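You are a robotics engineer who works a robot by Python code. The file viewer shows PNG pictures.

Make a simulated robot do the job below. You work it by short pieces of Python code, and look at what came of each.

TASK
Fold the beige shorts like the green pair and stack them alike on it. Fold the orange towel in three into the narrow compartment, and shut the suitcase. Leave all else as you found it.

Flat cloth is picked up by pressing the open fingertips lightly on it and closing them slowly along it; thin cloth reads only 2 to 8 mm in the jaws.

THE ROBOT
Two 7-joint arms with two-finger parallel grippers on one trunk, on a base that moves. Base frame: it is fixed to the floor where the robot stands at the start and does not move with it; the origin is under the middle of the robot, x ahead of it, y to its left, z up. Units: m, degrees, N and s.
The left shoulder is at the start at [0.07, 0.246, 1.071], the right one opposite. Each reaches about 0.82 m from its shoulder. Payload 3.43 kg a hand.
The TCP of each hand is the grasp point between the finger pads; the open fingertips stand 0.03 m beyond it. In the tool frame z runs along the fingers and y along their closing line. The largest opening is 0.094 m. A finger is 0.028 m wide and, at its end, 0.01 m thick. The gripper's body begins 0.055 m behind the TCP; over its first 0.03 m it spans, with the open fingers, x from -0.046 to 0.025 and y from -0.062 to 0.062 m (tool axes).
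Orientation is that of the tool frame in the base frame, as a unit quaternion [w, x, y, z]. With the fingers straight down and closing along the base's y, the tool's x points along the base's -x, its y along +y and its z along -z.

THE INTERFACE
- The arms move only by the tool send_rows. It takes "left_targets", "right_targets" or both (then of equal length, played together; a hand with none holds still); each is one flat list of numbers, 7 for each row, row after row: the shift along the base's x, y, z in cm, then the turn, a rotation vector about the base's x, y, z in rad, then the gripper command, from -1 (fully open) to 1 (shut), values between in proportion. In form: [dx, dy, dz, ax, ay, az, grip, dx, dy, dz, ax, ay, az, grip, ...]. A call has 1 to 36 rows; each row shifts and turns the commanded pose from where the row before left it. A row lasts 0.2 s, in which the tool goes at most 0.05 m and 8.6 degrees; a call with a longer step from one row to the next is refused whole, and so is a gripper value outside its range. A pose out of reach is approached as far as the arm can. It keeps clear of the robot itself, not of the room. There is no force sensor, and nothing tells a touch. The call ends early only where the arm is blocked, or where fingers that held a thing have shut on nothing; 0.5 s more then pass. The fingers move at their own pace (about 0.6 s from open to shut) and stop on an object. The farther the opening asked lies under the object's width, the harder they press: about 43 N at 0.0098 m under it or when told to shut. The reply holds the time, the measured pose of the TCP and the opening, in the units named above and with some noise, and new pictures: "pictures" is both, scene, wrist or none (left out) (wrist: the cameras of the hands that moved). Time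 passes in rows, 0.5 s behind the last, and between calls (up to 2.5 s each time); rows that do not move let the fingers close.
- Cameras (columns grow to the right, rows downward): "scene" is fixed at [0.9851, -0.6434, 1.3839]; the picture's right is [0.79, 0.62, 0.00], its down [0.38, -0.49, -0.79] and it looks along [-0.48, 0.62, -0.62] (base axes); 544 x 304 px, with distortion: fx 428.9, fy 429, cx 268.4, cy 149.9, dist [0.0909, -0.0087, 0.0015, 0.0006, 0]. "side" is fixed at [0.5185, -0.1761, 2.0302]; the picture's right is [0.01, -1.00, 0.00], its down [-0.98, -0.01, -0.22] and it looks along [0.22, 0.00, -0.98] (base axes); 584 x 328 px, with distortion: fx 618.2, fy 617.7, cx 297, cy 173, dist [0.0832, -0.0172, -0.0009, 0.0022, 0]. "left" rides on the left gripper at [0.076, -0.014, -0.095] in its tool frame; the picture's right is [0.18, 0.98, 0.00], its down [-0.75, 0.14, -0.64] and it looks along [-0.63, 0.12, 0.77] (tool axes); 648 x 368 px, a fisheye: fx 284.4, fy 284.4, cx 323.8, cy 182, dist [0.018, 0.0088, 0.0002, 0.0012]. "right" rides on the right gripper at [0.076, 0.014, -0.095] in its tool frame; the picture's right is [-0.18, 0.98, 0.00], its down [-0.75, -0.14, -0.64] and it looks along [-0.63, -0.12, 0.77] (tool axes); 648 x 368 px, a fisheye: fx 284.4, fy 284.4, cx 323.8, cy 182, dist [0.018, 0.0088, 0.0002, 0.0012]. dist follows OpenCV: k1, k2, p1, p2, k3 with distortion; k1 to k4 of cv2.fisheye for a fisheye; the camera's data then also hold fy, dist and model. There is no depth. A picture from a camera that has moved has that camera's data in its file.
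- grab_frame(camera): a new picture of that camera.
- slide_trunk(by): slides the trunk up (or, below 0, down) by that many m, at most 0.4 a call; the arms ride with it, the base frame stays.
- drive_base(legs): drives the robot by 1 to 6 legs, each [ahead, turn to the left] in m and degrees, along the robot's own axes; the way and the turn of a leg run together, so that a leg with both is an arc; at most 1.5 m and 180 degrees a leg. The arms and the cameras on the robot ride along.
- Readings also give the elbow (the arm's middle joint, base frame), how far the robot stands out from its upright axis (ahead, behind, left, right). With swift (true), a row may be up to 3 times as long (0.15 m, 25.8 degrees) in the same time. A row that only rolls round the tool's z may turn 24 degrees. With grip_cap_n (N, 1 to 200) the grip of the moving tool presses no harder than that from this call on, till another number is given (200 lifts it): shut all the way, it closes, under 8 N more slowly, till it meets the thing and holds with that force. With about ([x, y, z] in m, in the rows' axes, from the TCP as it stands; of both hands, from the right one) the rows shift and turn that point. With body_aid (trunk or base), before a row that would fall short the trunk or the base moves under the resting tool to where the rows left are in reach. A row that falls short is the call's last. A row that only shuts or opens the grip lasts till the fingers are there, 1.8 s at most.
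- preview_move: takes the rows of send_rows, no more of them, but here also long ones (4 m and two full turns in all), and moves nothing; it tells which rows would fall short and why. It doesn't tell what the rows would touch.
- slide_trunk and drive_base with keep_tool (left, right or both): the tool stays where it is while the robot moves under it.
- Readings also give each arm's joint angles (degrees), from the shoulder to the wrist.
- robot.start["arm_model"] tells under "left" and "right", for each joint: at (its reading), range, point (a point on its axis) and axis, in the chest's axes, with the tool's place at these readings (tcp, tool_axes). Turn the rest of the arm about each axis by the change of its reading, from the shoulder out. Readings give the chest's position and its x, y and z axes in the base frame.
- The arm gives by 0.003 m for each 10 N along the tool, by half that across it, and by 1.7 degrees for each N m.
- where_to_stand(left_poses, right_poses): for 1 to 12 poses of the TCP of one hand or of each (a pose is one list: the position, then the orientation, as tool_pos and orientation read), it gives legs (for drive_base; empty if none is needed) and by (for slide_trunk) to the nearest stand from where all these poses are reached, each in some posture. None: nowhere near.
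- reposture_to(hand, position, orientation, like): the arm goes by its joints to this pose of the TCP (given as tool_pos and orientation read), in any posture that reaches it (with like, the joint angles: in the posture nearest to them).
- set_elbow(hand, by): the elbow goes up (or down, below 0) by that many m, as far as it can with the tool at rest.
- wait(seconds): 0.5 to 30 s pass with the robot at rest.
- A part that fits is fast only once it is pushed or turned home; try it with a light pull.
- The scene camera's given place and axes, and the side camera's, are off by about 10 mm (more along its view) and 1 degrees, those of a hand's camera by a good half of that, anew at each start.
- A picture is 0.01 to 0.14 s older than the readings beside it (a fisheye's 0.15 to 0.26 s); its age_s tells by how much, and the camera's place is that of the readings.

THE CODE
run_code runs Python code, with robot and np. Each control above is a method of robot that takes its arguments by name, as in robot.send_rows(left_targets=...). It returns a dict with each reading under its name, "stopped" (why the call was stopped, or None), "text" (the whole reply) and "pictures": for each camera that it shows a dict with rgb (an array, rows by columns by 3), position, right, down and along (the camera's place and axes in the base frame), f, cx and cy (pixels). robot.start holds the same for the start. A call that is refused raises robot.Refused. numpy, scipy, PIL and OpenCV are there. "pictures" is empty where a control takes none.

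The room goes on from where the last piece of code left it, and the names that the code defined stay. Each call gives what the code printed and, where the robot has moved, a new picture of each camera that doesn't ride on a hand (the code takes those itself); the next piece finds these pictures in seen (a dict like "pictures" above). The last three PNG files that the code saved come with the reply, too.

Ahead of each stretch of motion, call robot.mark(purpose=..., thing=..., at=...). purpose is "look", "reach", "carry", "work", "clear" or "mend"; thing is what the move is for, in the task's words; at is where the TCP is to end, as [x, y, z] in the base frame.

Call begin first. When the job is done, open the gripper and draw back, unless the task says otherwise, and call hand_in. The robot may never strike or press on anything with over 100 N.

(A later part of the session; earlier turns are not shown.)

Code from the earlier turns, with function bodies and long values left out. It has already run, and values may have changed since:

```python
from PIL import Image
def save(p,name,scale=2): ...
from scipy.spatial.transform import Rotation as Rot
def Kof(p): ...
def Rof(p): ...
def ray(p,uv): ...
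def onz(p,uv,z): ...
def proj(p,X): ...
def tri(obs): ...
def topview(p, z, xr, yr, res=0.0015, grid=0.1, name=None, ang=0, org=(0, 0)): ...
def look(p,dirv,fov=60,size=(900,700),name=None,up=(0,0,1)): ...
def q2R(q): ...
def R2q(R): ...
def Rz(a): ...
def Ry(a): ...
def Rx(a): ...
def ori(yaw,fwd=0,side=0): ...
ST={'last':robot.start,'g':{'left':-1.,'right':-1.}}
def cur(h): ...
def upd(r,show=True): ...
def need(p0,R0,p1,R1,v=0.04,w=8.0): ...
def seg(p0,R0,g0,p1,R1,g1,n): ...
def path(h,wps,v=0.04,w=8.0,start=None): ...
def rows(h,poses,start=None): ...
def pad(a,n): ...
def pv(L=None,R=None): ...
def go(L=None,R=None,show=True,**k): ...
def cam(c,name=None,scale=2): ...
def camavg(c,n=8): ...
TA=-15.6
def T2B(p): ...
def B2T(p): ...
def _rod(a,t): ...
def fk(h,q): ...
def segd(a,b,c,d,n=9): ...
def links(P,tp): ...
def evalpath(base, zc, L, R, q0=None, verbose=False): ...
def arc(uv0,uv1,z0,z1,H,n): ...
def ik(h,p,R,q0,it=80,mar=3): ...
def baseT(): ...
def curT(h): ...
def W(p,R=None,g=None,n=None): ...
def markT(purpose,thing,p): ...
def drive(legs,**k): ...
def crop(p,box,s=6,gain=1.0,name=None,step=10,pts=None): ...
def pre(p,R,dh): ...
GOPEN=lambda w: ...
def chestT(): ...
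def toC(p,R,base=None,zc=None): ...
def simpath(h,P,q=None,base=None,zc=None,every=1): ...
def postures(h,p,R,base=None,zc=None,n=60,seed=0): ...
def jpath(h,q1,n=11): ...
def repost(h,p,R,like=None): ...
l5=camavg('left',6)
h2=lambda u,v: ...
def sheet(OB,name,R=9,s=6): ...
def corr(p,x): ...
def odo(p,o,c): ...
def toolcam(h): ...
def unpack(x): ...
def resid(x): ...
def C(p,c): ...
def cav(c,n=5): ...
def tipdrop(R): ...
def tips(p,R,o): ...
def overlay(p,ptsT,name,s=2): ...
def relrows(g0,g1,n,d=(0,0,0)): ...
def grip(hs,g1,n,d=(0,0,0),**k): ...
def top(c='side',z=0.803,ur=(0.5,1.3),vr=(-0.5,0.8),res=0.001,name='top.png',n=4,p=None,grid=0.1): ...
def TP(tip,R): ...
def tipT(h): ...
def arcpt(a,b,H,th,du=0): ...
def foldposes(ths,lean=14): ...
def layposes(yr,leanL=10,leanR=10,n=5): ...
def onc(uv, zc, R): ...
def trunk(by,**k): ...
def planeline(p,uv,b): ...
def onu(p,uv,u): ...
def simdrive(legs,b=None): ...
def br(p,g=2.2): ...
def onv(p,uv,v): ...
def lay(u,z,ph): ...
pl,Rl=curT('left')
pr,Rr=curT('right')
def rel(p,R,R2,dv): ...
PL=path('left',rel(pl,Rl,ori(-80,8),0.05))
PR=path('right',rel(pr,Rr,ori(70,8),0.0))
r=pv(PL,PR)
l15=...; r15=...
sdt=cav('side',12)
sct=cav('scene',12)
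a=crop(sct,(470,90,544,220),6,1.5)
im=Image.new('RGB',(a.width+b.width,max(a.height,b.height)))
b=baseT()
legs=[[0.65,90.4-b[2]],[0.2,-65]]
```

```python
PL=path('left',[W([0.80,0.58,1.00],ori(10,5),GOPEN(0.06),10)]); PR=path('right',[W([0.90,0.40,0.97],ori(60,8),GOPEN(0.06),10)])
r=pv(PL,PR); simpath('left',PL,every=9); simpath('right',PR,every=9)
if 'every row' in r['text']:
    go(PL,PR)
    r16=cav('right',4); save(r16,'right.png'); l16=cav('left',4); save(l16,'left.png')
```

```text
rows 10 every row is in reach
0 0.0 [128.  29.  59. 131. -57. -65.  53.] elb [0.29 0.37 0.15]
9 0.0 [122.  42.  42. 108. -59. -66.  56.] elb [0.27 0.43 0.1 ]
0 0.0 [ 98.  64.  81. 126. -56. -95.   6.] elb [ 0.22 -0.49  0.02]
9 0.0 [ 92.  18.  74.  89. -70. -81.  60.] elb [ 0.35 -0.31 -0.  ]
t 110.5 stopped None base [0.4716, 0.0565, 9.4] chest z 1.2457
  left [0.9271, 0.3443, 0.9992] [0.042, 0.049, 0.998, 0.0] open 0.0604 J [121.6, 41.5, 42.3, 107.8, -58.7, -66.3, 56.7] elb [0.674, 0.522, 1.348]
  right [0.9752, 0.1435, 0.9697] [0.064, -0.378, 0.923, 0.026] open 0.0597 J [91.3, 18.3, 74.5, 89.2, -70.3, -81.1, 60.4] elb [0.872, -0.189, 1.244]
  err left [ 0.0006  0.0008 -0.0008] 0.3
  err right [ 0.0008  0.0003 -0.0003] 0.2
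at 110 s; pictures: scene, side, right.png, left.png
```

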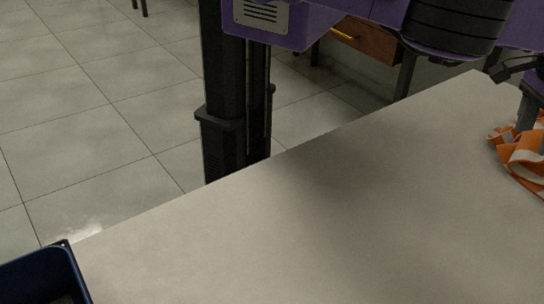

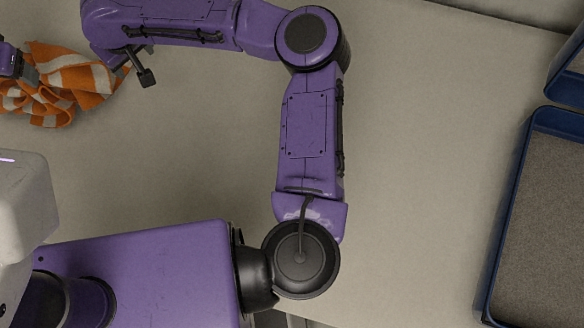

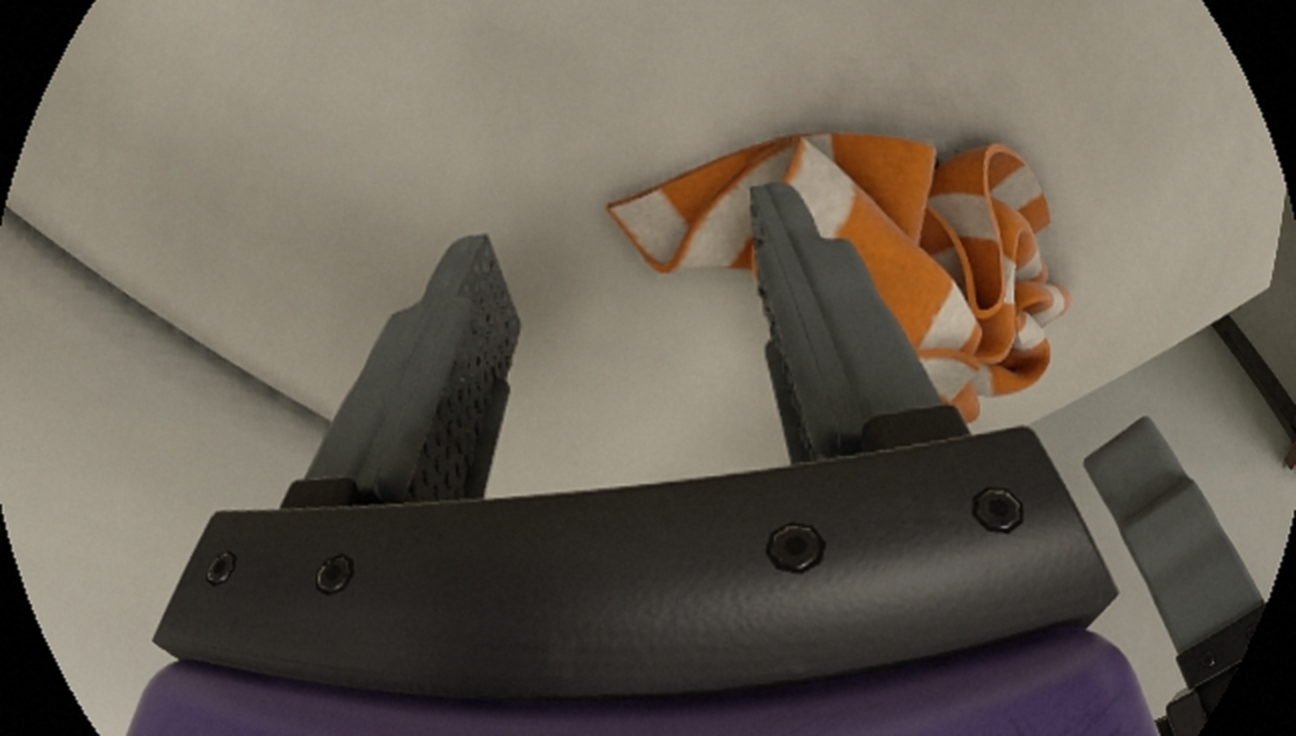

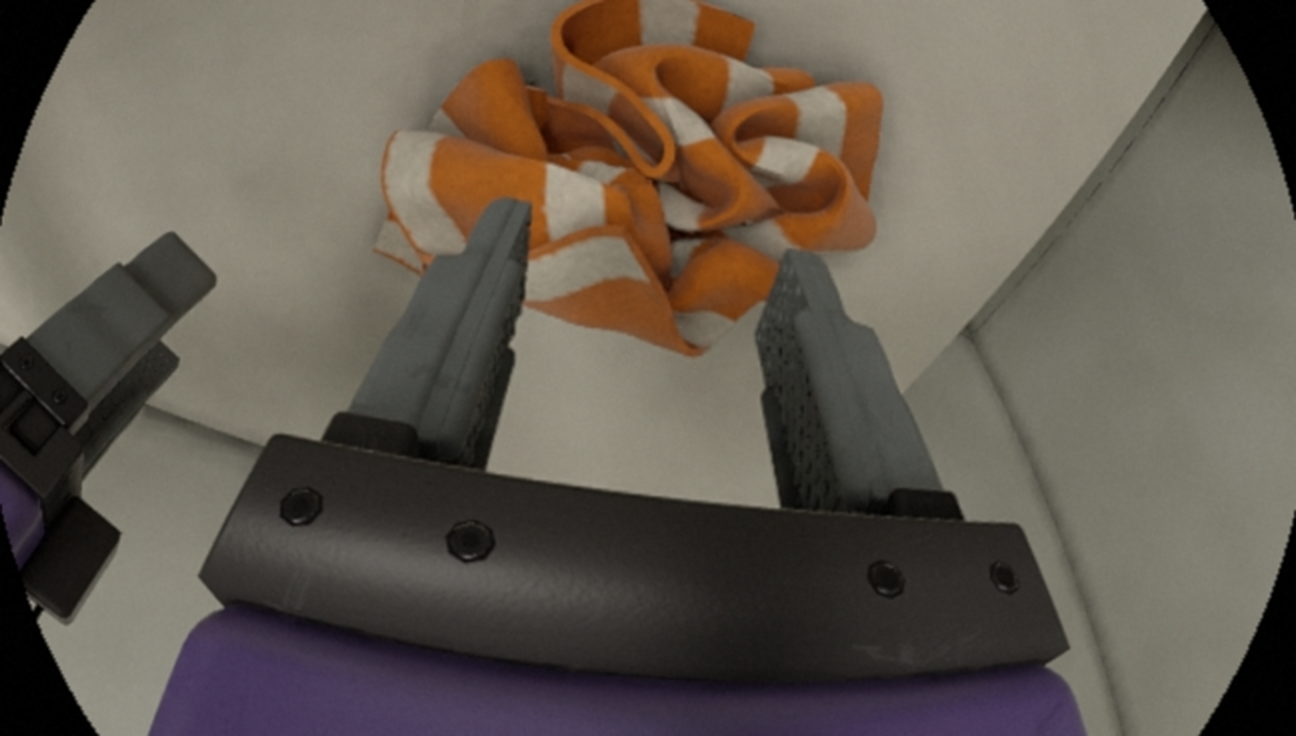

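```python
l16=cav('left',10); r16=cav('right',10)
crop(l16,(180,0,450,190),5,1.35,'a.png',20)
crop(r16,(295,55,545,220),5,1.35,'b.png',20)
def tr(*o): X_,e=tri(list(o)); print(B2T(X_),e); return B2T(X_)
A_=tr((sdt,(138,57.5)),(r16,h2(607,207)),(l16,h2(374,249)))
C_=tr((sdt,(41,75)),(l16,h2(625,230)),(r16,h2(975,360)))
B_=tr((sdt,(29.5,123)),(l16,h2(756,21)),(C(l5,'left'),(562,185)),(r16,h2(1051,222)))
```

```text
[0.9569 0.451  0.805 ] [0.0009, 0.0015, 0.002]
[0.8406 0.5846 0.8888] [0.0019, 0.0019, 0.0016]
[0.7565 0.6138 0.8059] [0.0008, 0.0007, 0.0019, 0.0015]
at 110 s; pictures: a.png, b.png
```

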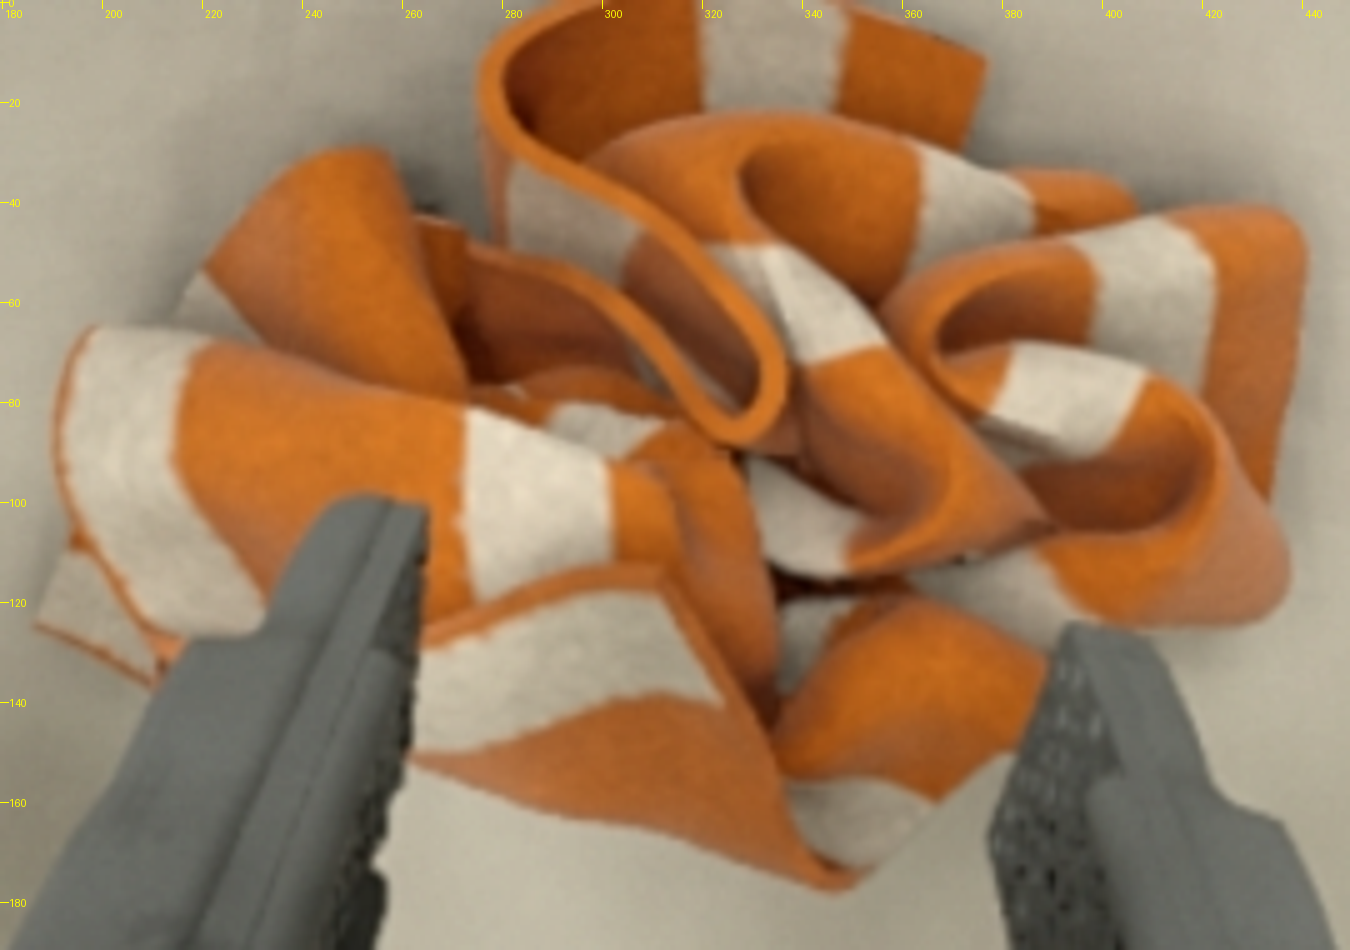

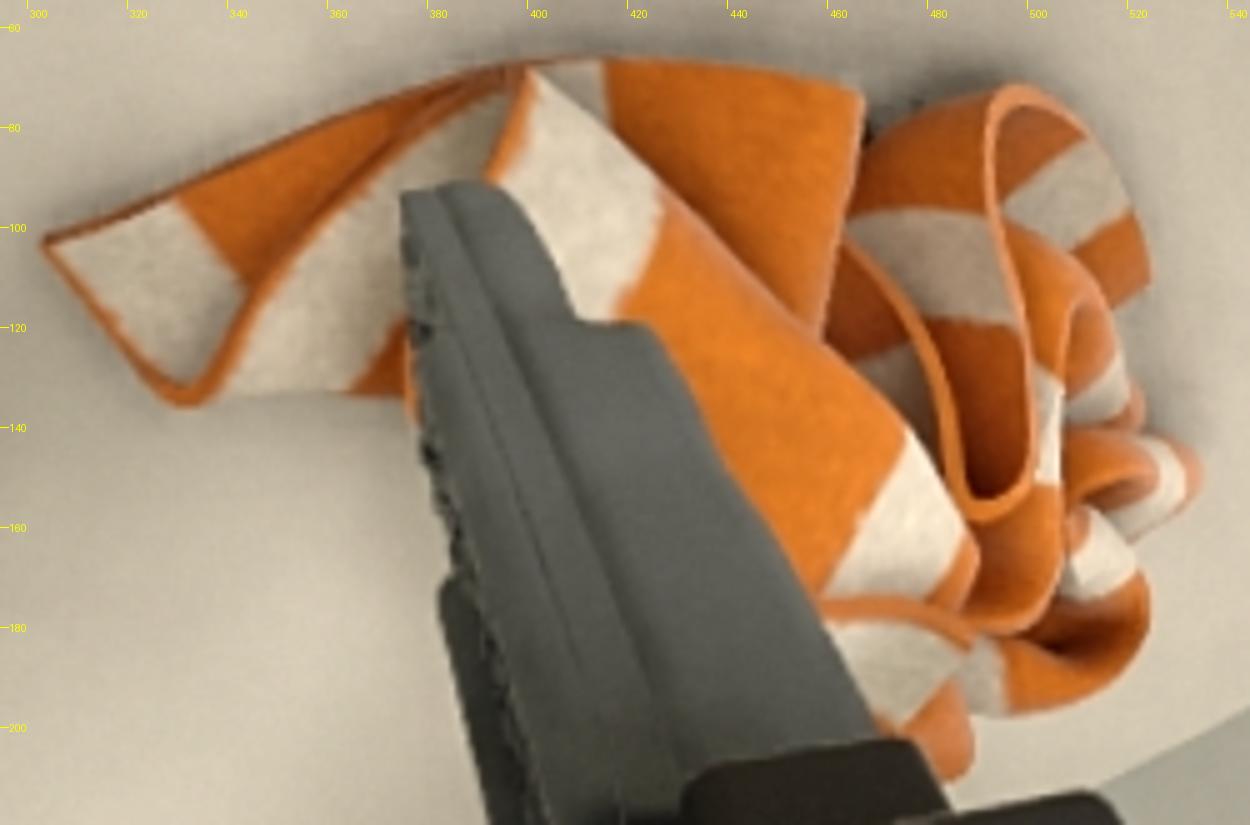

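```python
l5c=C(l5,'left')
c1=tr((sdt,(36,63)),(l16,(324,141)),(r16,(475,198)))
c2=tr((sdt,(27,42)),(l16,(346,176)))
print('hump'); h1=tr((sdt,(62,87.5)),(l16,(273,81)),(r16,(476,141))); h2_=tr((sdt,(49.5,85.5)),(l16,(301,92.5)),(r16,(488,161)))
h3=tr((sdt,(111,93)),(l16,(198,65)),(r16,(400,68))); h4=tr((sdt,(96,92)),(l16,(219,69)),(r16,(427,93)))
print('A'); a1=tr((sdt,(129,67.5)),(r16,(329.5,94))); a2=tr((sdt,(119,50)),(r16,(332,135)))
# short edge near C: intersect curve seen in side with curve seen in l16 / r16
def curve3(p1,uv1,p2,poly):
    d=ray(p1,uv1)[0];o=np.array(p1['position']);best=None;poly=np.array(poly,float)
    dense=np.vstack([np.linspace(poly[i],poly[i+1],30) for i in range(len(poly)-1)])
    zs=np.arange(0.79,0.93,0.0005);X_=o+d*((zs-o[2])/d[2])[:,None];uv=proj(p2,X_)
    D=np.linalg.norm(uv[:,None]-dense[None],axis=2).min(1);i=D.argmin();return B2T(X_[i]),round(D[i],1)
sdE=[(40,74.5),(47,73.5),(53,71),(60,67),(70,64.5),(80,63),(90,61.5),(100,61.5)]
for uv in((305,114),(295,115),(280,121),(266,127)): print(uv,curve3(l16,uv,sdt,sdE))
for uv in((485,180),(475,177),(460,176)): print(uv,curve3(r16,uv,sdt,sdE))
sdW=[(36,63),(44,62.5),(50,59.5),(58,55.5),(66,53.5),(78,53)]
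for uv in((310,138),(295,142),(275,149)): print('stripe',uv,curve3(l16,uv,sdt,sdW))
```

```text
[0.8603 0.602  0.8905] [0.0015, 0.0021, 0.0019]
[0.8967 0.6378 0.8871] [0.0002, 0.0002]
hump
[0.8328 0.5463 0.8707] [0.0019, 0.0011, 0.0011]
[0.83   0.5697 0.8781] [0.0037, 0.0021, 0.0016]
[0.8588 0.4666 0.8303] [0.0018, 0.0011, 0.0021]
[0.8501 0.4923 0.8434] [0.0017, 0.0013, 0.0007]
A
[0.9418 0.4769 0.7668] [0.0005, 0.0005]
[0.9534 0.4883 0.8224] [0.0013, 0.0013]
(305, 114) (array([0.8951, 0.5896, 0.8055]), np.float64(0.0))
(295, 115) (array([0.904 , 0.5798, 0.8   ]), np.float64(0.0))
(280, 121) (array([0.8888, 0.5634, 0.8435]), np.float64(0.1))
(266, 127) (array([0.8502, 0.5519, 0.913 ]), np.float64(0.0))
(485, 180) (array([0.8422, 0.5905, 0.882 ]), np.float64(0.1))
(475, 177) (array([0.8499, 0.5758, 0.8835]), np.float64(0.1))
(460, 176) (array([0.8623, 0.5645, 0.8825]), np.float64(0.0))
stripe (310, 138) (array([0.8643, 0.59  , 0.8905]), np.float64(0.1))
stripe (295, 142) (array([0.8933, 0.583 , 0.864 ]), np.float64(0.1))
stripe (275, 149) (array([0.8919, 0.5654, 0.8845]), np.float64(0.1))
at 110 s; pictures: none, as the robot has not moved
```

```python
def side_ori(yaw,pitch,sgn=1):
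    z=np.array([np.cos(np.radians(pitch))*np.cos(np.radians(yaw)),np.cos(np.radians(pitch))*np.sin(np.radians(yaw)),-np.sin(np.radians(pitch))])
    x=sgn*np.array([-np.sin(np.radians(yaw)),np.cos(np.radians(yaw)),0]); return Rot.from_matrix(np.array([x,np.cross(z,x),z]).T)
RC=side_ori(-30,35,1); tC=np.array([0.868,0.587,0.879])
RA=ori(95,12); tA=np.array([0.94,0.461,0.802])
hC=TP(tC-RC.apply([0,0,0.065])+[0,0,0.0],RC)
PL=path('left',[W(hC,RC,GOPEN(0.04))],v=0.03); PR=path('right',[W(TP(tA+[0,0,0.05],RA),RA,GOPEN(0.05),len(PL))])
pv(PL,PR); ql=simpath('left',PL,every=4); qr=simpath('right',PR,every=20)
print('hang')
RHl=Ry(-35)*ori(-90,35); RHr=Ry(-35)*ori(90,25)
P2=path('left',[W(TP([0.85,0.55,1.05],RHl),RHl),W(TP([0.88,0.42,1.34],RHl),RHl)],start=PL[-1]); simpath('left',P2,ql,every=4)
P3=path('right',[W(TP([0.92,0.35,1.05],RHr),RHr),W(TP([0.90,0.12,1.34],RHr),RHr)],start=PR[-1]); simpath('right',P3,qr,every=4)
```

```text
rows 17 every row is in reach
0 0.0 [122.  44.  42. 111. -66. -64.  53.] elb [0.27 0.43 0.1 ]
4 0.0 [120.  52.  40. 119. -95. -53.  36.] elb [0.25 0.46 0.08]
8 0.0 [ 116.   62.   37.  122. -121.  -37.   12.] elb [0.22 0.49 0.05]
12 0.0 [ 116.   66.   30.  116. -141.  -10.  -18.] elb [0.2  0.5  0.03]
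16 0.0 [ 111.   63.   28.  104. -161.   19.  -41.] elb [0.21 0.5  0.03]
0 0.0 [ 90.  17.  75.  87. -71. -81.  57.] elb [ 0.35 -0.3  -0.01]
16 0.0 [ 75.   6.  81.  59. -74. -73.   4.] elb [ 0.35 -0.25 -0.08]
hang
0 0.0 [ 124.   55.   18.  107. -161.   22.  -28.] elb [0.23 0.48 0.07]
4 0.0 [ 147.   27.    8.  107. -158.   47.    5.] elb [0.24 0.37 0.2 ]
8 0.0 [ 165.   15.   11.  106. -158.   58.   21.] elb [0.17 0.32 0.26]
11 0.02 [ 167.    7.   15.   91. -161.   74.   29.] elb [0.16 0.28 0.27]
0 0.0 [ 80.  14.  78.  76. -81. -70.  14.] elb [ 0.35 -0.29 -0.05]
4 0.0 [  97.   36.   74.  119. -105.  -77.   44.] elb [ 0.32 -0.39  0.02]
8 0.0 [112.  56.  80. 138. -91. -85.  40.] elb [ 0.24 -0.47  0.07]
12 0.0 [128.  74.  91. 140. -59. -97.  25.] elb [ 0.15 -0.52  0.07]
15 0.0 [ 138.   80.   97.  131.  -37. -113.   20.] elb [ 0.12 -0.53  0.06]
at 110 s; pictures: scene, side
```

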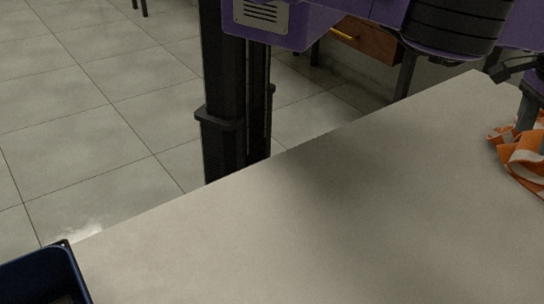

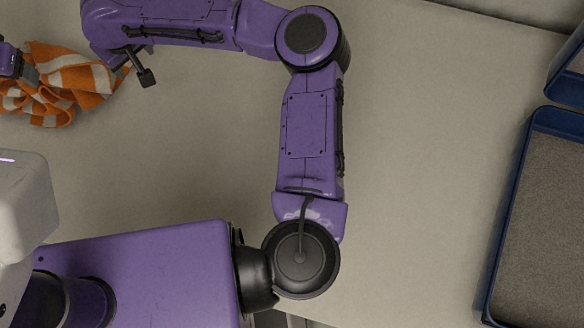

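```python
for sgn in(1,-1):
  for yaw,pitch in((-45,45),(-35,45)):
    RC=side_ori(yaw,pitch,sgn); hC=TP(tC-RC.apply([0,0,0.065]),RC)
    print('== sgn',sgn,yaw,pitch)
    mid=side_ori(-75,65,sgn)
    PL=path('left',[W([0.80,0.62,0.98],mid,GOPEN(0.04)),W(hC,RC),W(TP(tC,RC),RC)],v=0.03)
    ql=simpath('left',PL,every=6)
    RHl=Ry(-35)*(ori(-90,35) if sgn>0 else ori(90,-35))
    P2=path('left',[W(TP([0.85,0.55,1.05],RHl),RHl),W(TP([0.88,0.42,1.34],RHl),RHl)],start=PL[-1]); simpath('left',P2,ql,every=6)
```

```text
== sgn 1 -45 45
0 0.0 [121.  44.  43. 109. -62. -66.  49.] elb [0.27 0.43 0.1 ]
6 0.0 [115.  56.  49. 112. -72. -60.  -1.] elb [0.24 0.47 0.06]
12 0.0 [107.  62.  57. 108. -63. -58. -63.] elb [0.22 0.49 0.03]
18 0.0 [  98.   61.   66.   99.  -47.  -68. -120.] elb [0.23 0.49 0.01]
24 0.0 [  87.   64.   72.   93.  -40.  -58. -146.] elb [ 0.22  0.49 -0.02]
29 0.0 [  77.   56.   73.   87.  -37.  -39. -152.] elb [ 0.25  0.47 -0.05]
0 0.0 [  83.   59.   71.   92.  -38.  -40. -140.] elb [ 0.24  0.48 -0.03]
6 0.0 [113.  63.  67. 109. -33. -55. -84.] elb [0.22 0.49 0.05]
12 0.0 [133.  44.  76.  96. -18. -70. -58.] elb [0.24 0.43 0.15]
== sgn 1 -35 45
0 0.0 [121.  44.  43. 109. -62. -66.  49.] elb [0.27 0.43 0.1 ]
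6 0.0 [115.  56.  49. 112. -72. -60.  -1.] elb [0.24 0.47 0.06]
12 0.0 [107.  62.  57. 108. -63. -58. -63.] elb [0.22 0.49 0.03]
18 0.0 [  98.   61.   66.   99.  -47.  -68. -120.] elb [0.23 0.49 0.01]
24 0.0 [  90.   65.   70.   98.  -45.  -56. -140.] elb [ 0.22  0.5  -0.01]
30 0.0 [  79.   59.   69.   94.  -51.  -26. -138.] elb [ 0.24  0.48 -0.04]
0 0.0 [  85.   61.   67.   98.  -49.  -31. -128.] elb [ 0.23  0.49 -0.03]
6 0.0 [112.  63.  69. 109. -34. -55. -83.] elb [0.22 0.49 0.05]
12 0.0 [132.  44.  78.  96. -20. -71. -57.] elb [0.24 0.43 0.15]
== sgn -1 -45 45
0 0.0 [119.  46.  44. 105. -54. -66.  49.] elb [0.27 0.44 0.09]
6 0.0 [101.  60.  53.  93. -31. -53.  27.] elb [0.23 0.49 0.02]
11 0.0 [ 87.  54.  59.  87. -25. -34.  19.] elb [ 0.26  0.46 -0.03]
0 0.0 [ 95.  55.  55.  92. -24. -36.  30.] elb [ 0.25  0.47 -0.  ]
6 0.0 [132.  56.  44. 109. -18. -47.  83.] elb [0.22 0.48 0.1 ]
12 0.0 [149.  38.  55.  96.  -2. -63. 107.] elb [0.21 0.41 0.2 ]
== sgn -1 -35 45
0 0.0 [119.  46.  44. 105. -54. -66.  49.] elb [0.27 0.44 0.09]
6 0.0 [105.  61.  51.  98. -36. -50.  33.] elb [0.23 0.49 0.02]
12 0.0 [ 90.  56.  55.  94. -36. -21.  30.] elb [ 0.25  0.47 -0.02]
0 0.0 [ 98.  57.  51.  98. -34. -25.  40.] elb [0.25 0.48 0.01]
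6 0.0 [131.  57.  45. 109. -20. -48.  84.] elb [0.22 0.48 0.1 ]
12 0.0 [148.  39.  57.  96.  -3. -64. 108.] elb [0.21 0.41 0.19]
at 110 s; pictures: none, as the robot has not moved
```

```python
RC=side_ori(-42,42,-1); hC=TP(tC-RC.apply([0,0,0.07]),RC)
PL=path('left',[W([0.79,0.63,0.985],side_ori(-72,65,-1),GOPEN(0.05),5),W(hC,RC,GOPEN(0.04),5)]); PR=path('right',[W(TP(tA+[0,-0.005,0.05],RA),RA,GOPEN(0.05),10)])
r=pv(PL,PR); simpath('left',PL,every=9)
if 'every row' in r['text']:
    markT('reach','orange towel',TP(tC,RC)); go(PL,PR)
    r17=cav('right',4); save(r17,'right.png'); l17=cav('left',4); save(l17,'left.png')
```

```text
rows 10 every row is in reach
0 0.0 [120.  46.  43. 106. -55. -66.  51.] elb [0.27 0.44 0.09]
9 0.0 [ 94.  66.  57.  96. -25. -38.  20.] elb [ 0.21  0.5  -0.01]
t 113.2 stopped None base [0.4716, 0.0565, 9.4] chest z 1.2459
  left [0.9534, 0.394, 0.9473] [0.113, -0.259, 0.876, -0.391] open 0.0395 J [95.8, 65.7, 54.6, 96.3, -23.4, -36.8, 19.3] elb [0.596, 0.587, 1.243]
  right [1.0267, 0.1801, 0.8826] [0.08, -0.632, 0.768, 0.066] open 0.0505 J [76.1, 7.6, 79.6, 61.0, -73.4, -72.1, 5.2] elb [0.86, -0.135, 1.171]
  err left [-0.0007 -0.0007  0.0014] 0.5
  err right [-0.0002 -0.0002  0.0013] 0.5
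at 113 s; pictures: scene, side, right.png, left.png
```

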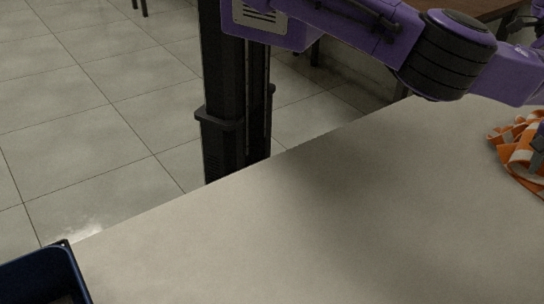

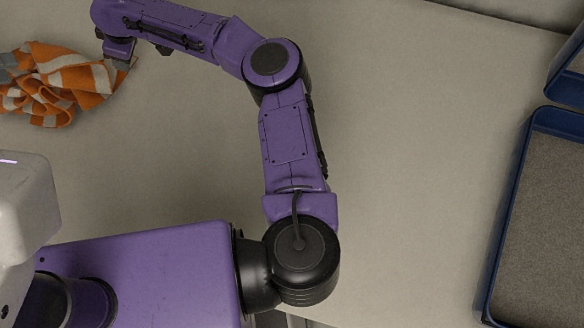

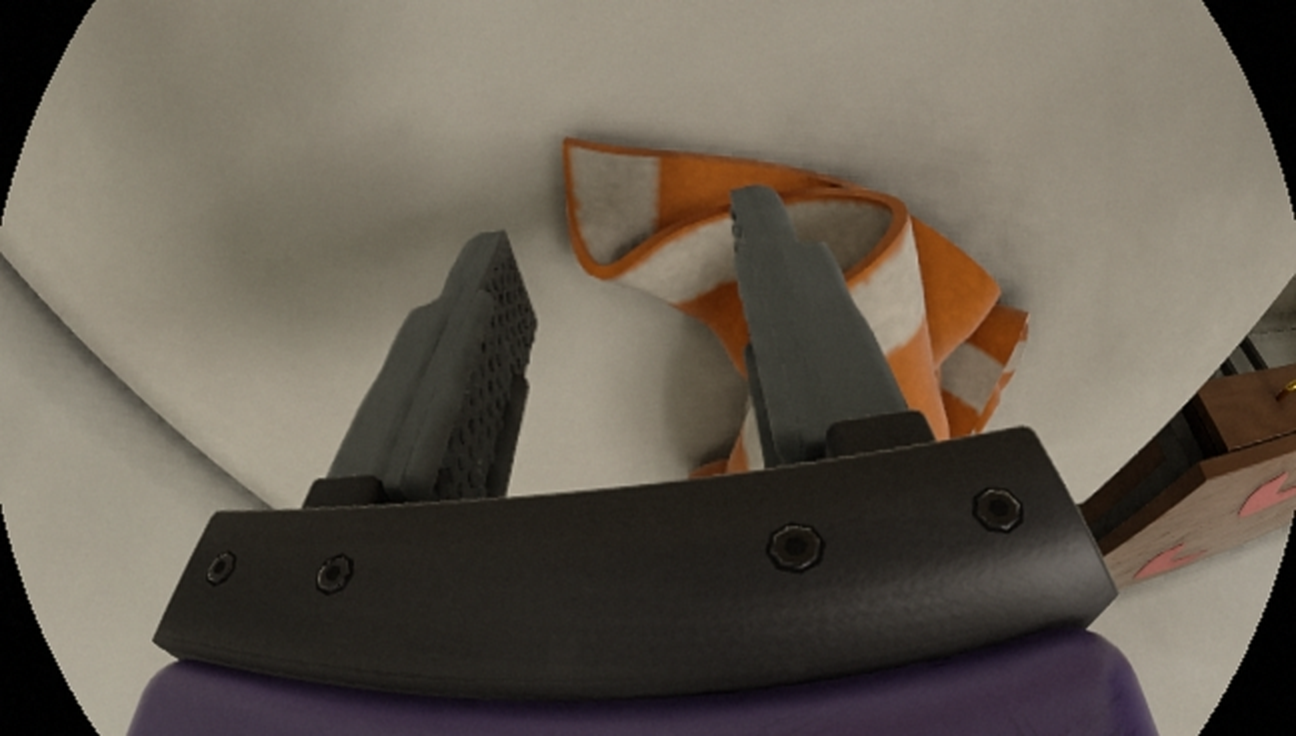

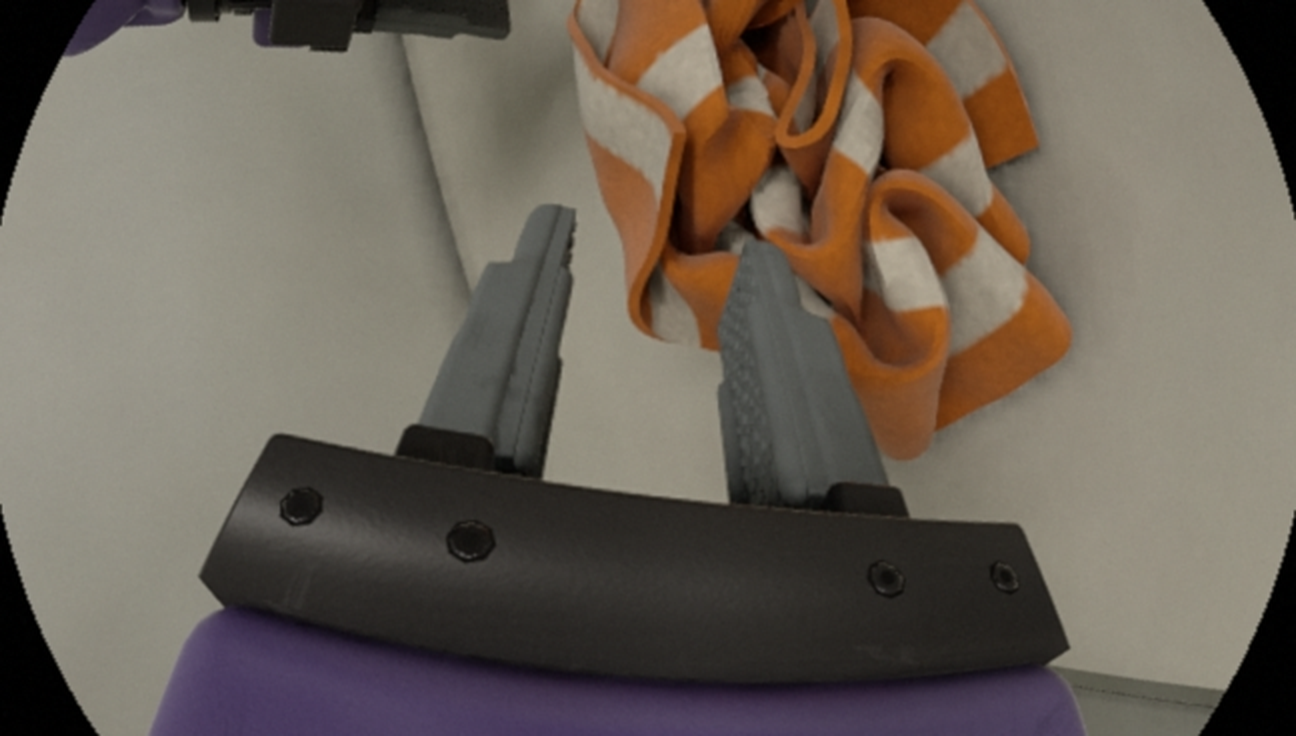

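```python
C_=tr((sdt,(41,75)),(l16,h2(625,230)),(r16,h2(975,360)),(l17,h2(679,128)))
c1=tr((sdt,(36,63)),(l16,(324,141)),(l17,h2(660,198)))
hh=tr((sdt,(49.5,85.5)),(l16,(301,92.5)),(l17,h2(721,85)))
A_=tr((sdt,(138,57.5)),(r16,h2(607,207)),(r17,h2(565,138)))
a1=tr((r16,(329.5,94)),(r17,h2(661,156)))
a2=tr((r16,(332,135)),(r17,h2(604,278)),(sdt,(119,50)))
a3=tr((r16,(400,68)),(r17,h2(903,203)),(sdt,(111,93)))
sdC=[(116,52),(117,60),(116.5,70),(115.5,78),(114,86),(112,91)]
for uv in(h2(640,252),h2(680,225),h2(725,210)): print('curl',curve3(r17,uv,r16,[(338,128),(345,113),(355,101),(370,87),(385,74),(396,68)]))
overlay(l17,tips(TP(tC,RC),RC,0.04),'a.png'); overlay(r17,tips(TP(tA,RA),RA,0.05),'b.png')
print(tips(TP(tC,RC),RC,0.04)); print(tips(TP(tA,RA),RA,0.05))
```

```text
[0.8399 0.5827 0.8908] [0.0024, 0.0018, 0.0022, 0.0019]
[0.858  0.6004 0.8937] [0.0011, 0.0022, 0.0031]
[0.8292 0.5699 0.8779] [0.0029, 0.0029, 0.0007]
[0.9577 0.4519 0.7992] [0.0014, 0.0007, 0.0017]
[0.9285 0.4569 0.8069] [0.0007, 0.0007]
[0.9506 0.4851 0.8279] [0.0009, 0.0012, 0.002]
[0.8584 0.4672 0.8266] [0.0008, 0.002, 0.0026]
curl (array([0.9382, 0.4864, 0.815 ]), np.float64(0.1))
curl (array([0.9243, 0.4833, 0.807 ]), np.float64(0.2))
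curl (array([0.9092, 0.4798, 0.8055]), np.float64(0.2))
[[0.8692 0.5684 0.8939]
 [0.8866 0.5877 0.8939]
 [0.8668 0.6056 0.8641]
 [0.8494 0.5863 0.8641]]
[[0.966  0.4505 0.7993]
 [0.9638 0.4758 0.8047]
 [0.914  0.4715 0.8047]
 [0.9162 0.4462 0.7993]]
at 113 s; pictures: a.png, b.png
```

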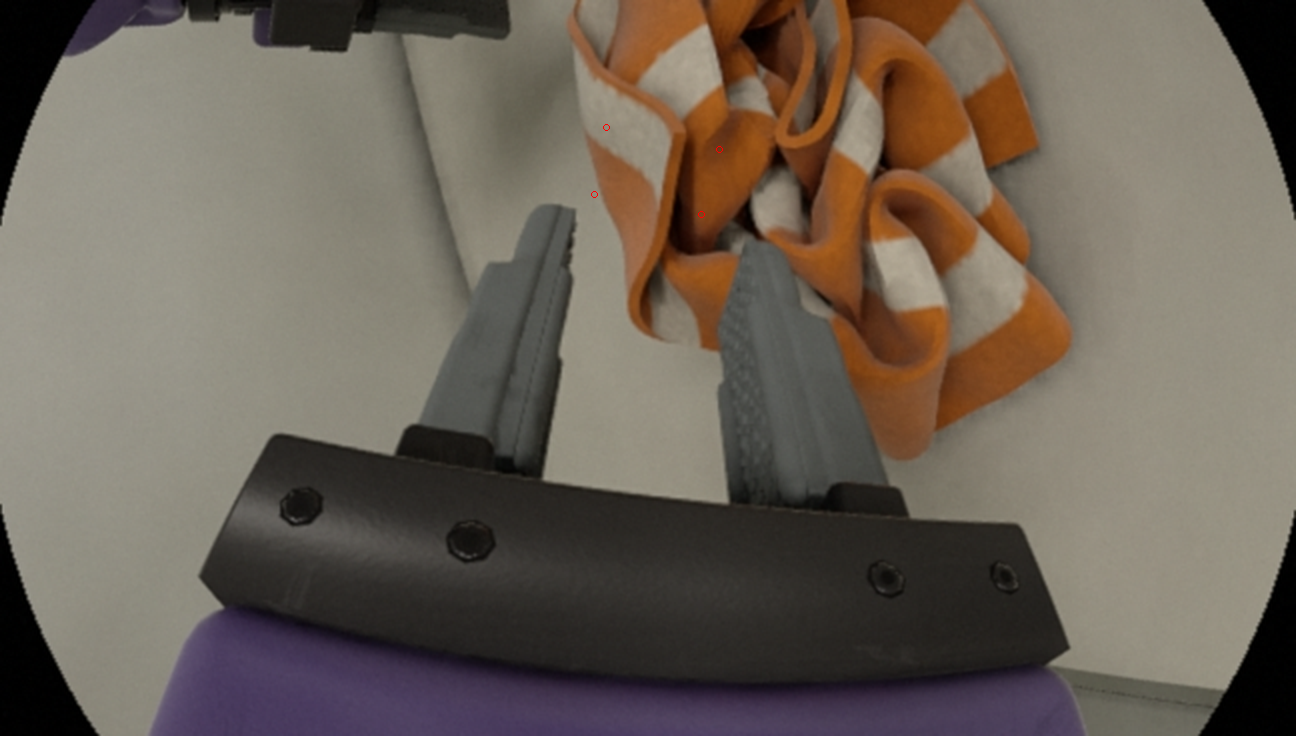

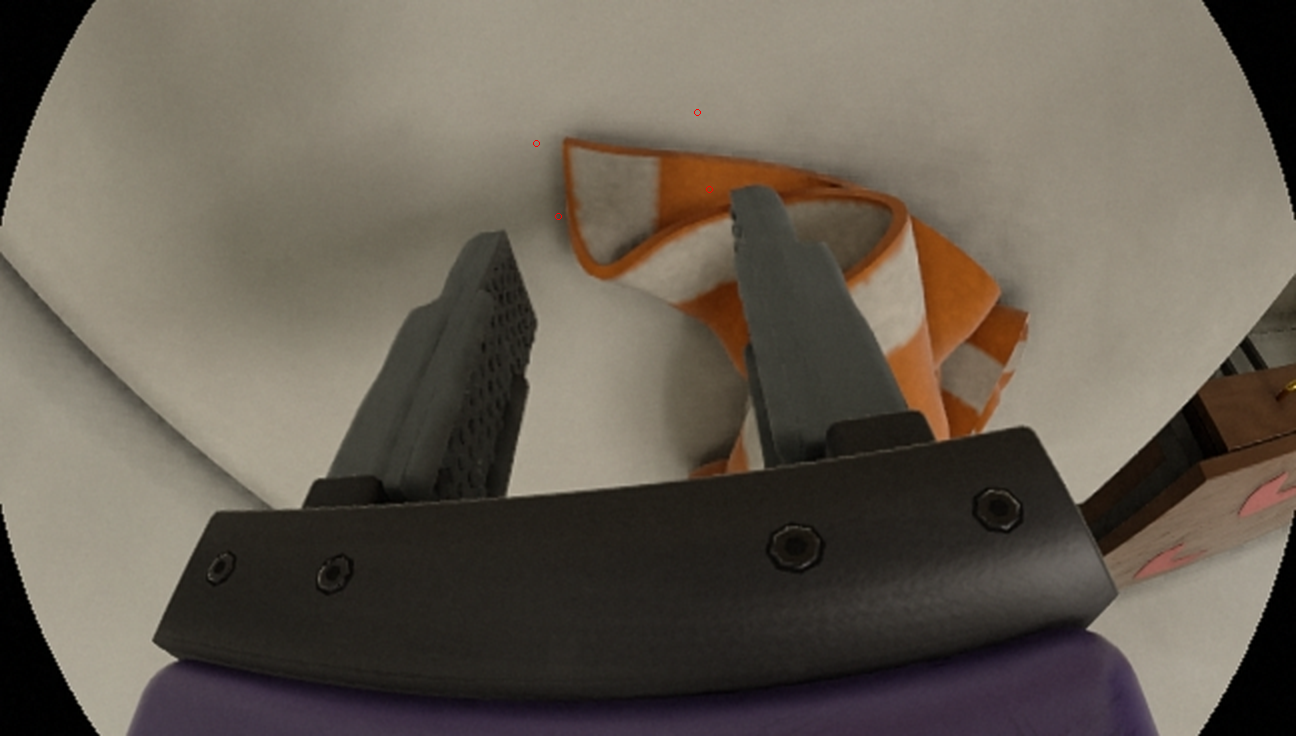

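```python
RA=ori(80,6); gA=onc((0.9415,0.469),0.7985,RA); tC=np.array([0.869,0.586,0.877])
PR=path('right',[W(gA+[-0.002,-0.014,0.012],RA,None,4),W(gA+[0,0,0.011],None,None,2),W(gA,None,None,2)])
PL=path('left',[W(TP(tC,RC),RC,None,8)])
r=pv(PL,PR); simpath('right',PR,every=9)
if 'every row' in r['text']:
    go(PL,PR)
    r18=cav('right',2); save(r18,'right.png'); l18=cav('left',2); save(l18,'left.png')
```

```text
rows 8 every row is in reach
0 0.0 [ 75.   5.  79.  58. -74. -72.   9.] elb [ 0.35 -0.24 -0.08]
7 0.0 [ 70.  -7.  77.  38. -73. -73.  13.] elb [ 0.33 -0.18 -0.1 ]
t 116.0 stopped None base [0.4716, 0.0565, 9.4] chest z 1.2459
  left [0.9831, 0.3485, 0.8976] [0.115, -0.252, 0.878, -0.39] open 0.0395 J [85.8, 53.9, 58.4, 88.0, -19.5, -29.8, 12.6] elb [0.649, 0.56, 1.217]
  right [1.0316, 0.1963, 0.8337] [0.045, -0.534, 0.844, 0.033] open 0.0505 J [70.8, -6.1, 77.1, 39.1, -72.4, -73.4, 13.0] elb [0.834, -0.07, 1.146]
  err left [ 0.0005 -0.001   0.0005] 0.4
  err right [0.     0.0006 0.004 ] 0.6
at 116 s; pictures: scene, side, right.png, left.png
```

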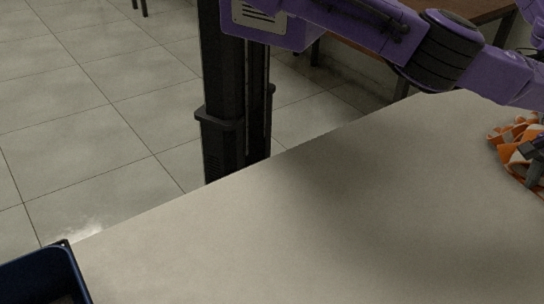

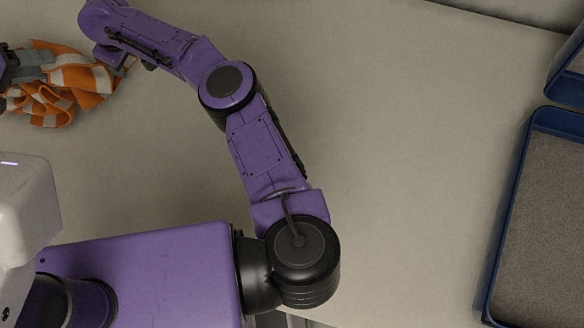

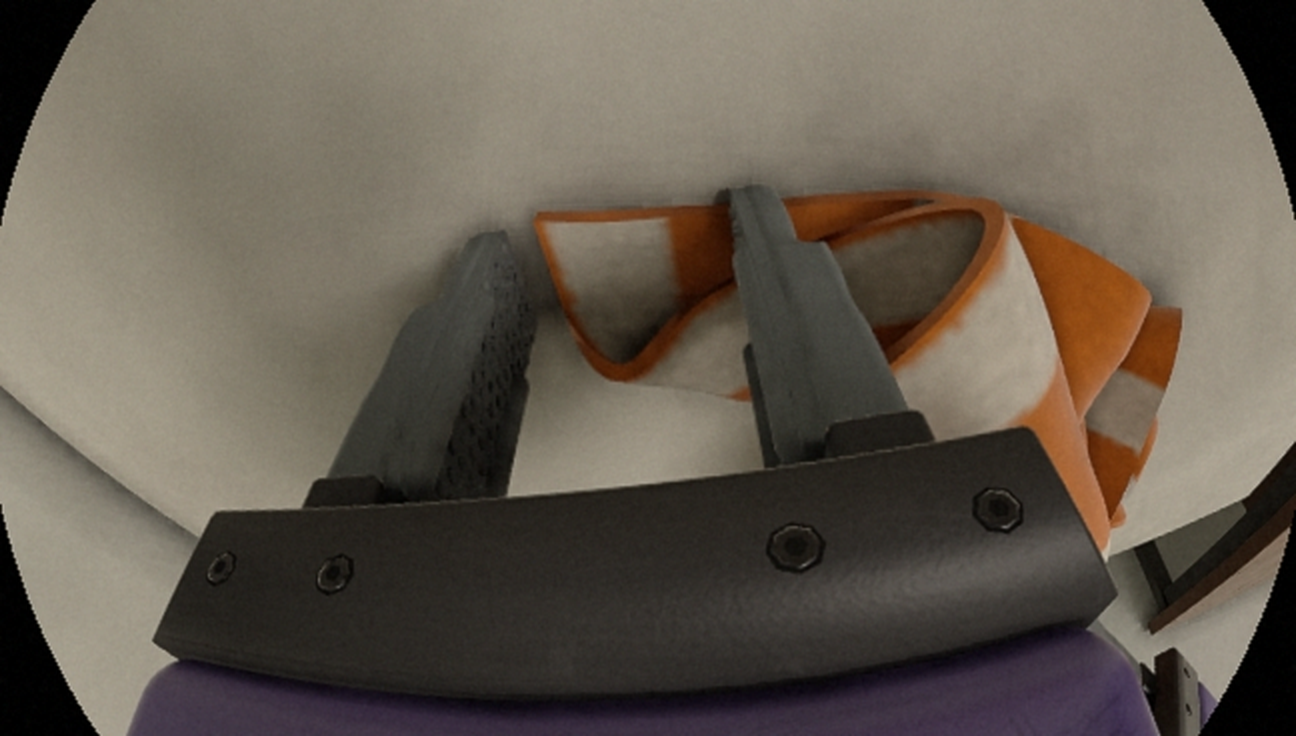

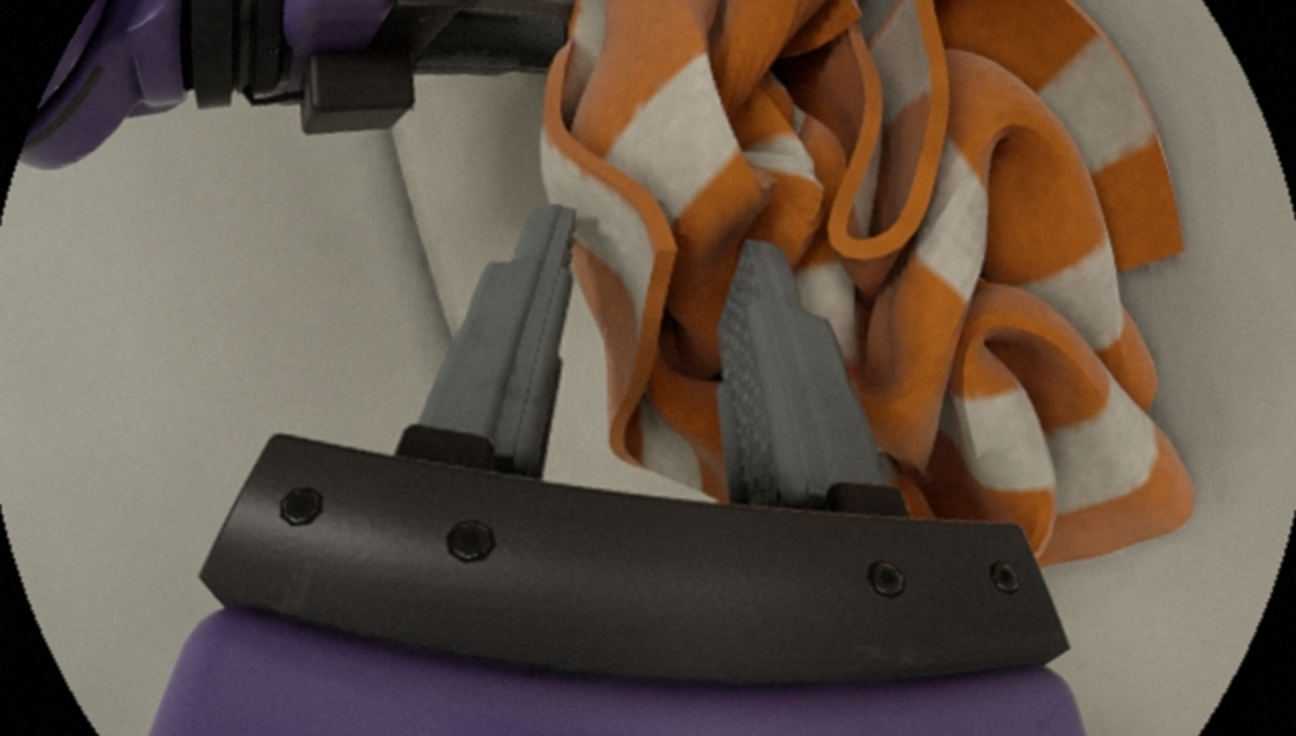

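```python
markT('work','orange towel',gA)
r=robot.send_rows(left_targets=relrows(ST['g']['left'],1,6,(0,0,0.006)),right_targets=relrows(ST['g']['right'],1,6,(0,0,0))); upd(r); ST['g']={'left':1.,'right':1.}
r18=cav('right',2); save(r18,'right.png'); l18=cav('left',2); save(l18,'left.png')
```

```text
t 117.8 stopped None base [0.4716, 0.0565, 9.4] chest z 1.2464
  left [0.9836, 0.3489, 0.9029] [0.117, -0.251, 0.878, -0.389] open 0.0049 J [85.3, 54.7, 60.1, 88.7, -22.4, -30.2, 15.0] elb [0.646, 0.562, 1.216]
  right [1.0312, 0.1969, 0.8338] [0.049, -0.534, 0.843, 0.031] open 0.0057 J [70.9, -6.0, 76.7, 39.6, -72.8, -72.9, 13.4] elb [0.834, -0.071, 1.147]
at 118 s; pictures: scene, side, right.png, left.png
```

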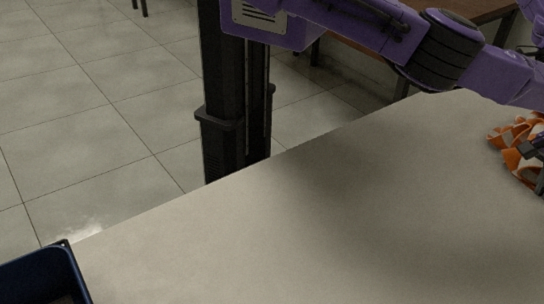

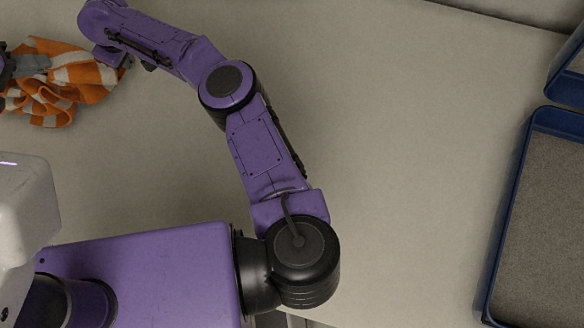

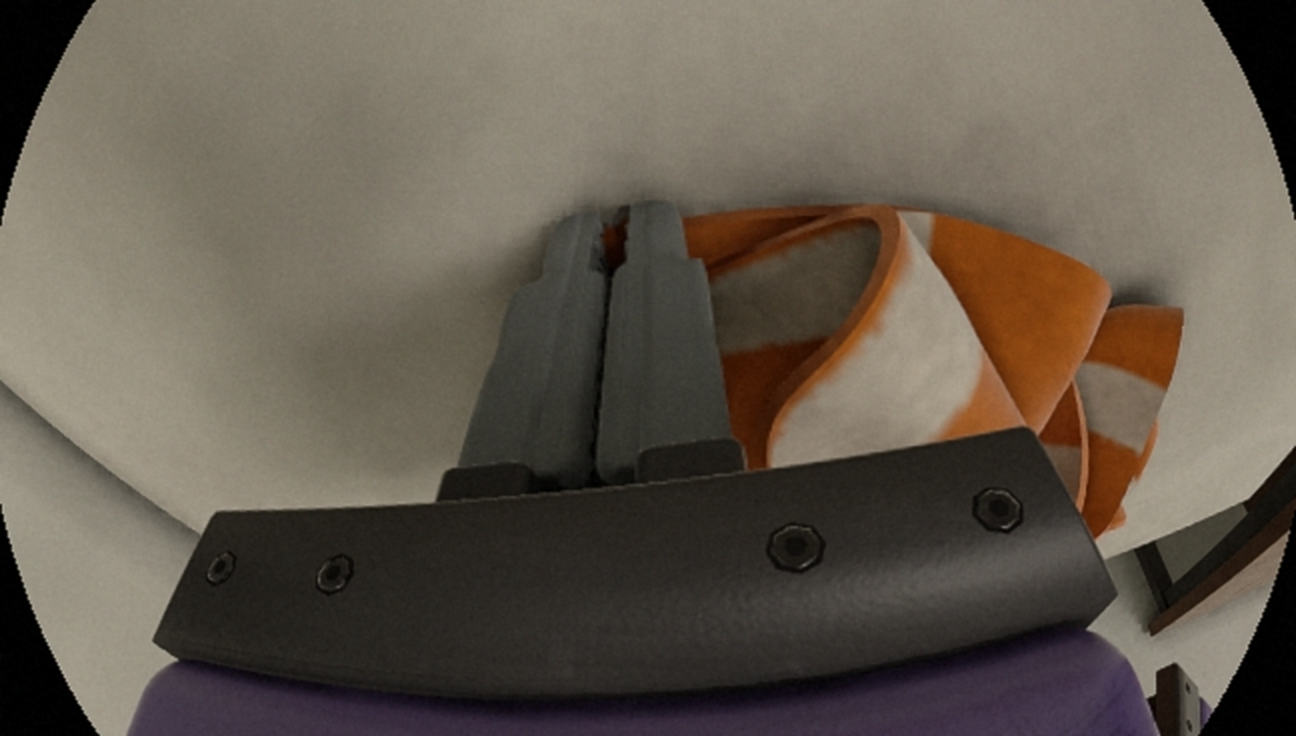

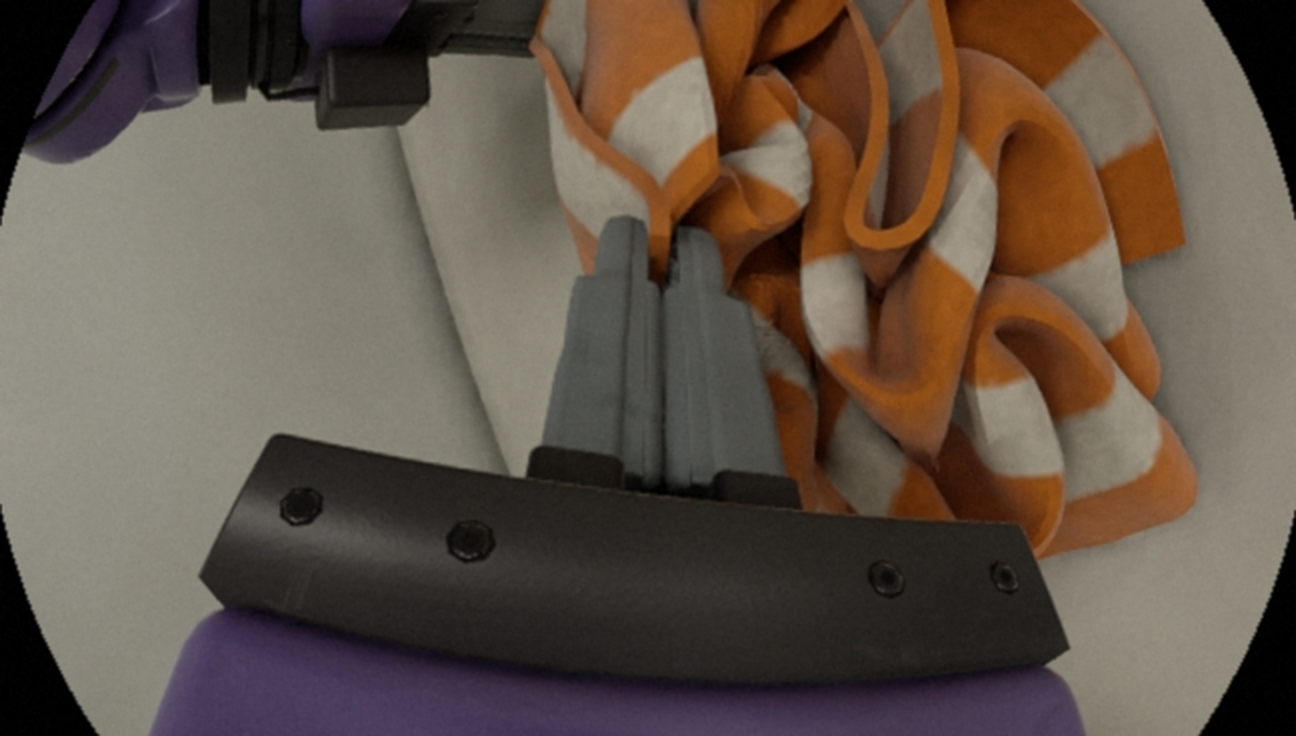

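```python
l18=cav('left',8); crop(l18,(270,40,420,170),8,1.6,'a.png')
r=robot.preview_move(left_targets=[0,0,1,0,0,0,1]); print({k:v for k,v in r.items() if 'opening' in k})
```

```text
{}
at 118 s; pictures: scene, side, a.png
```

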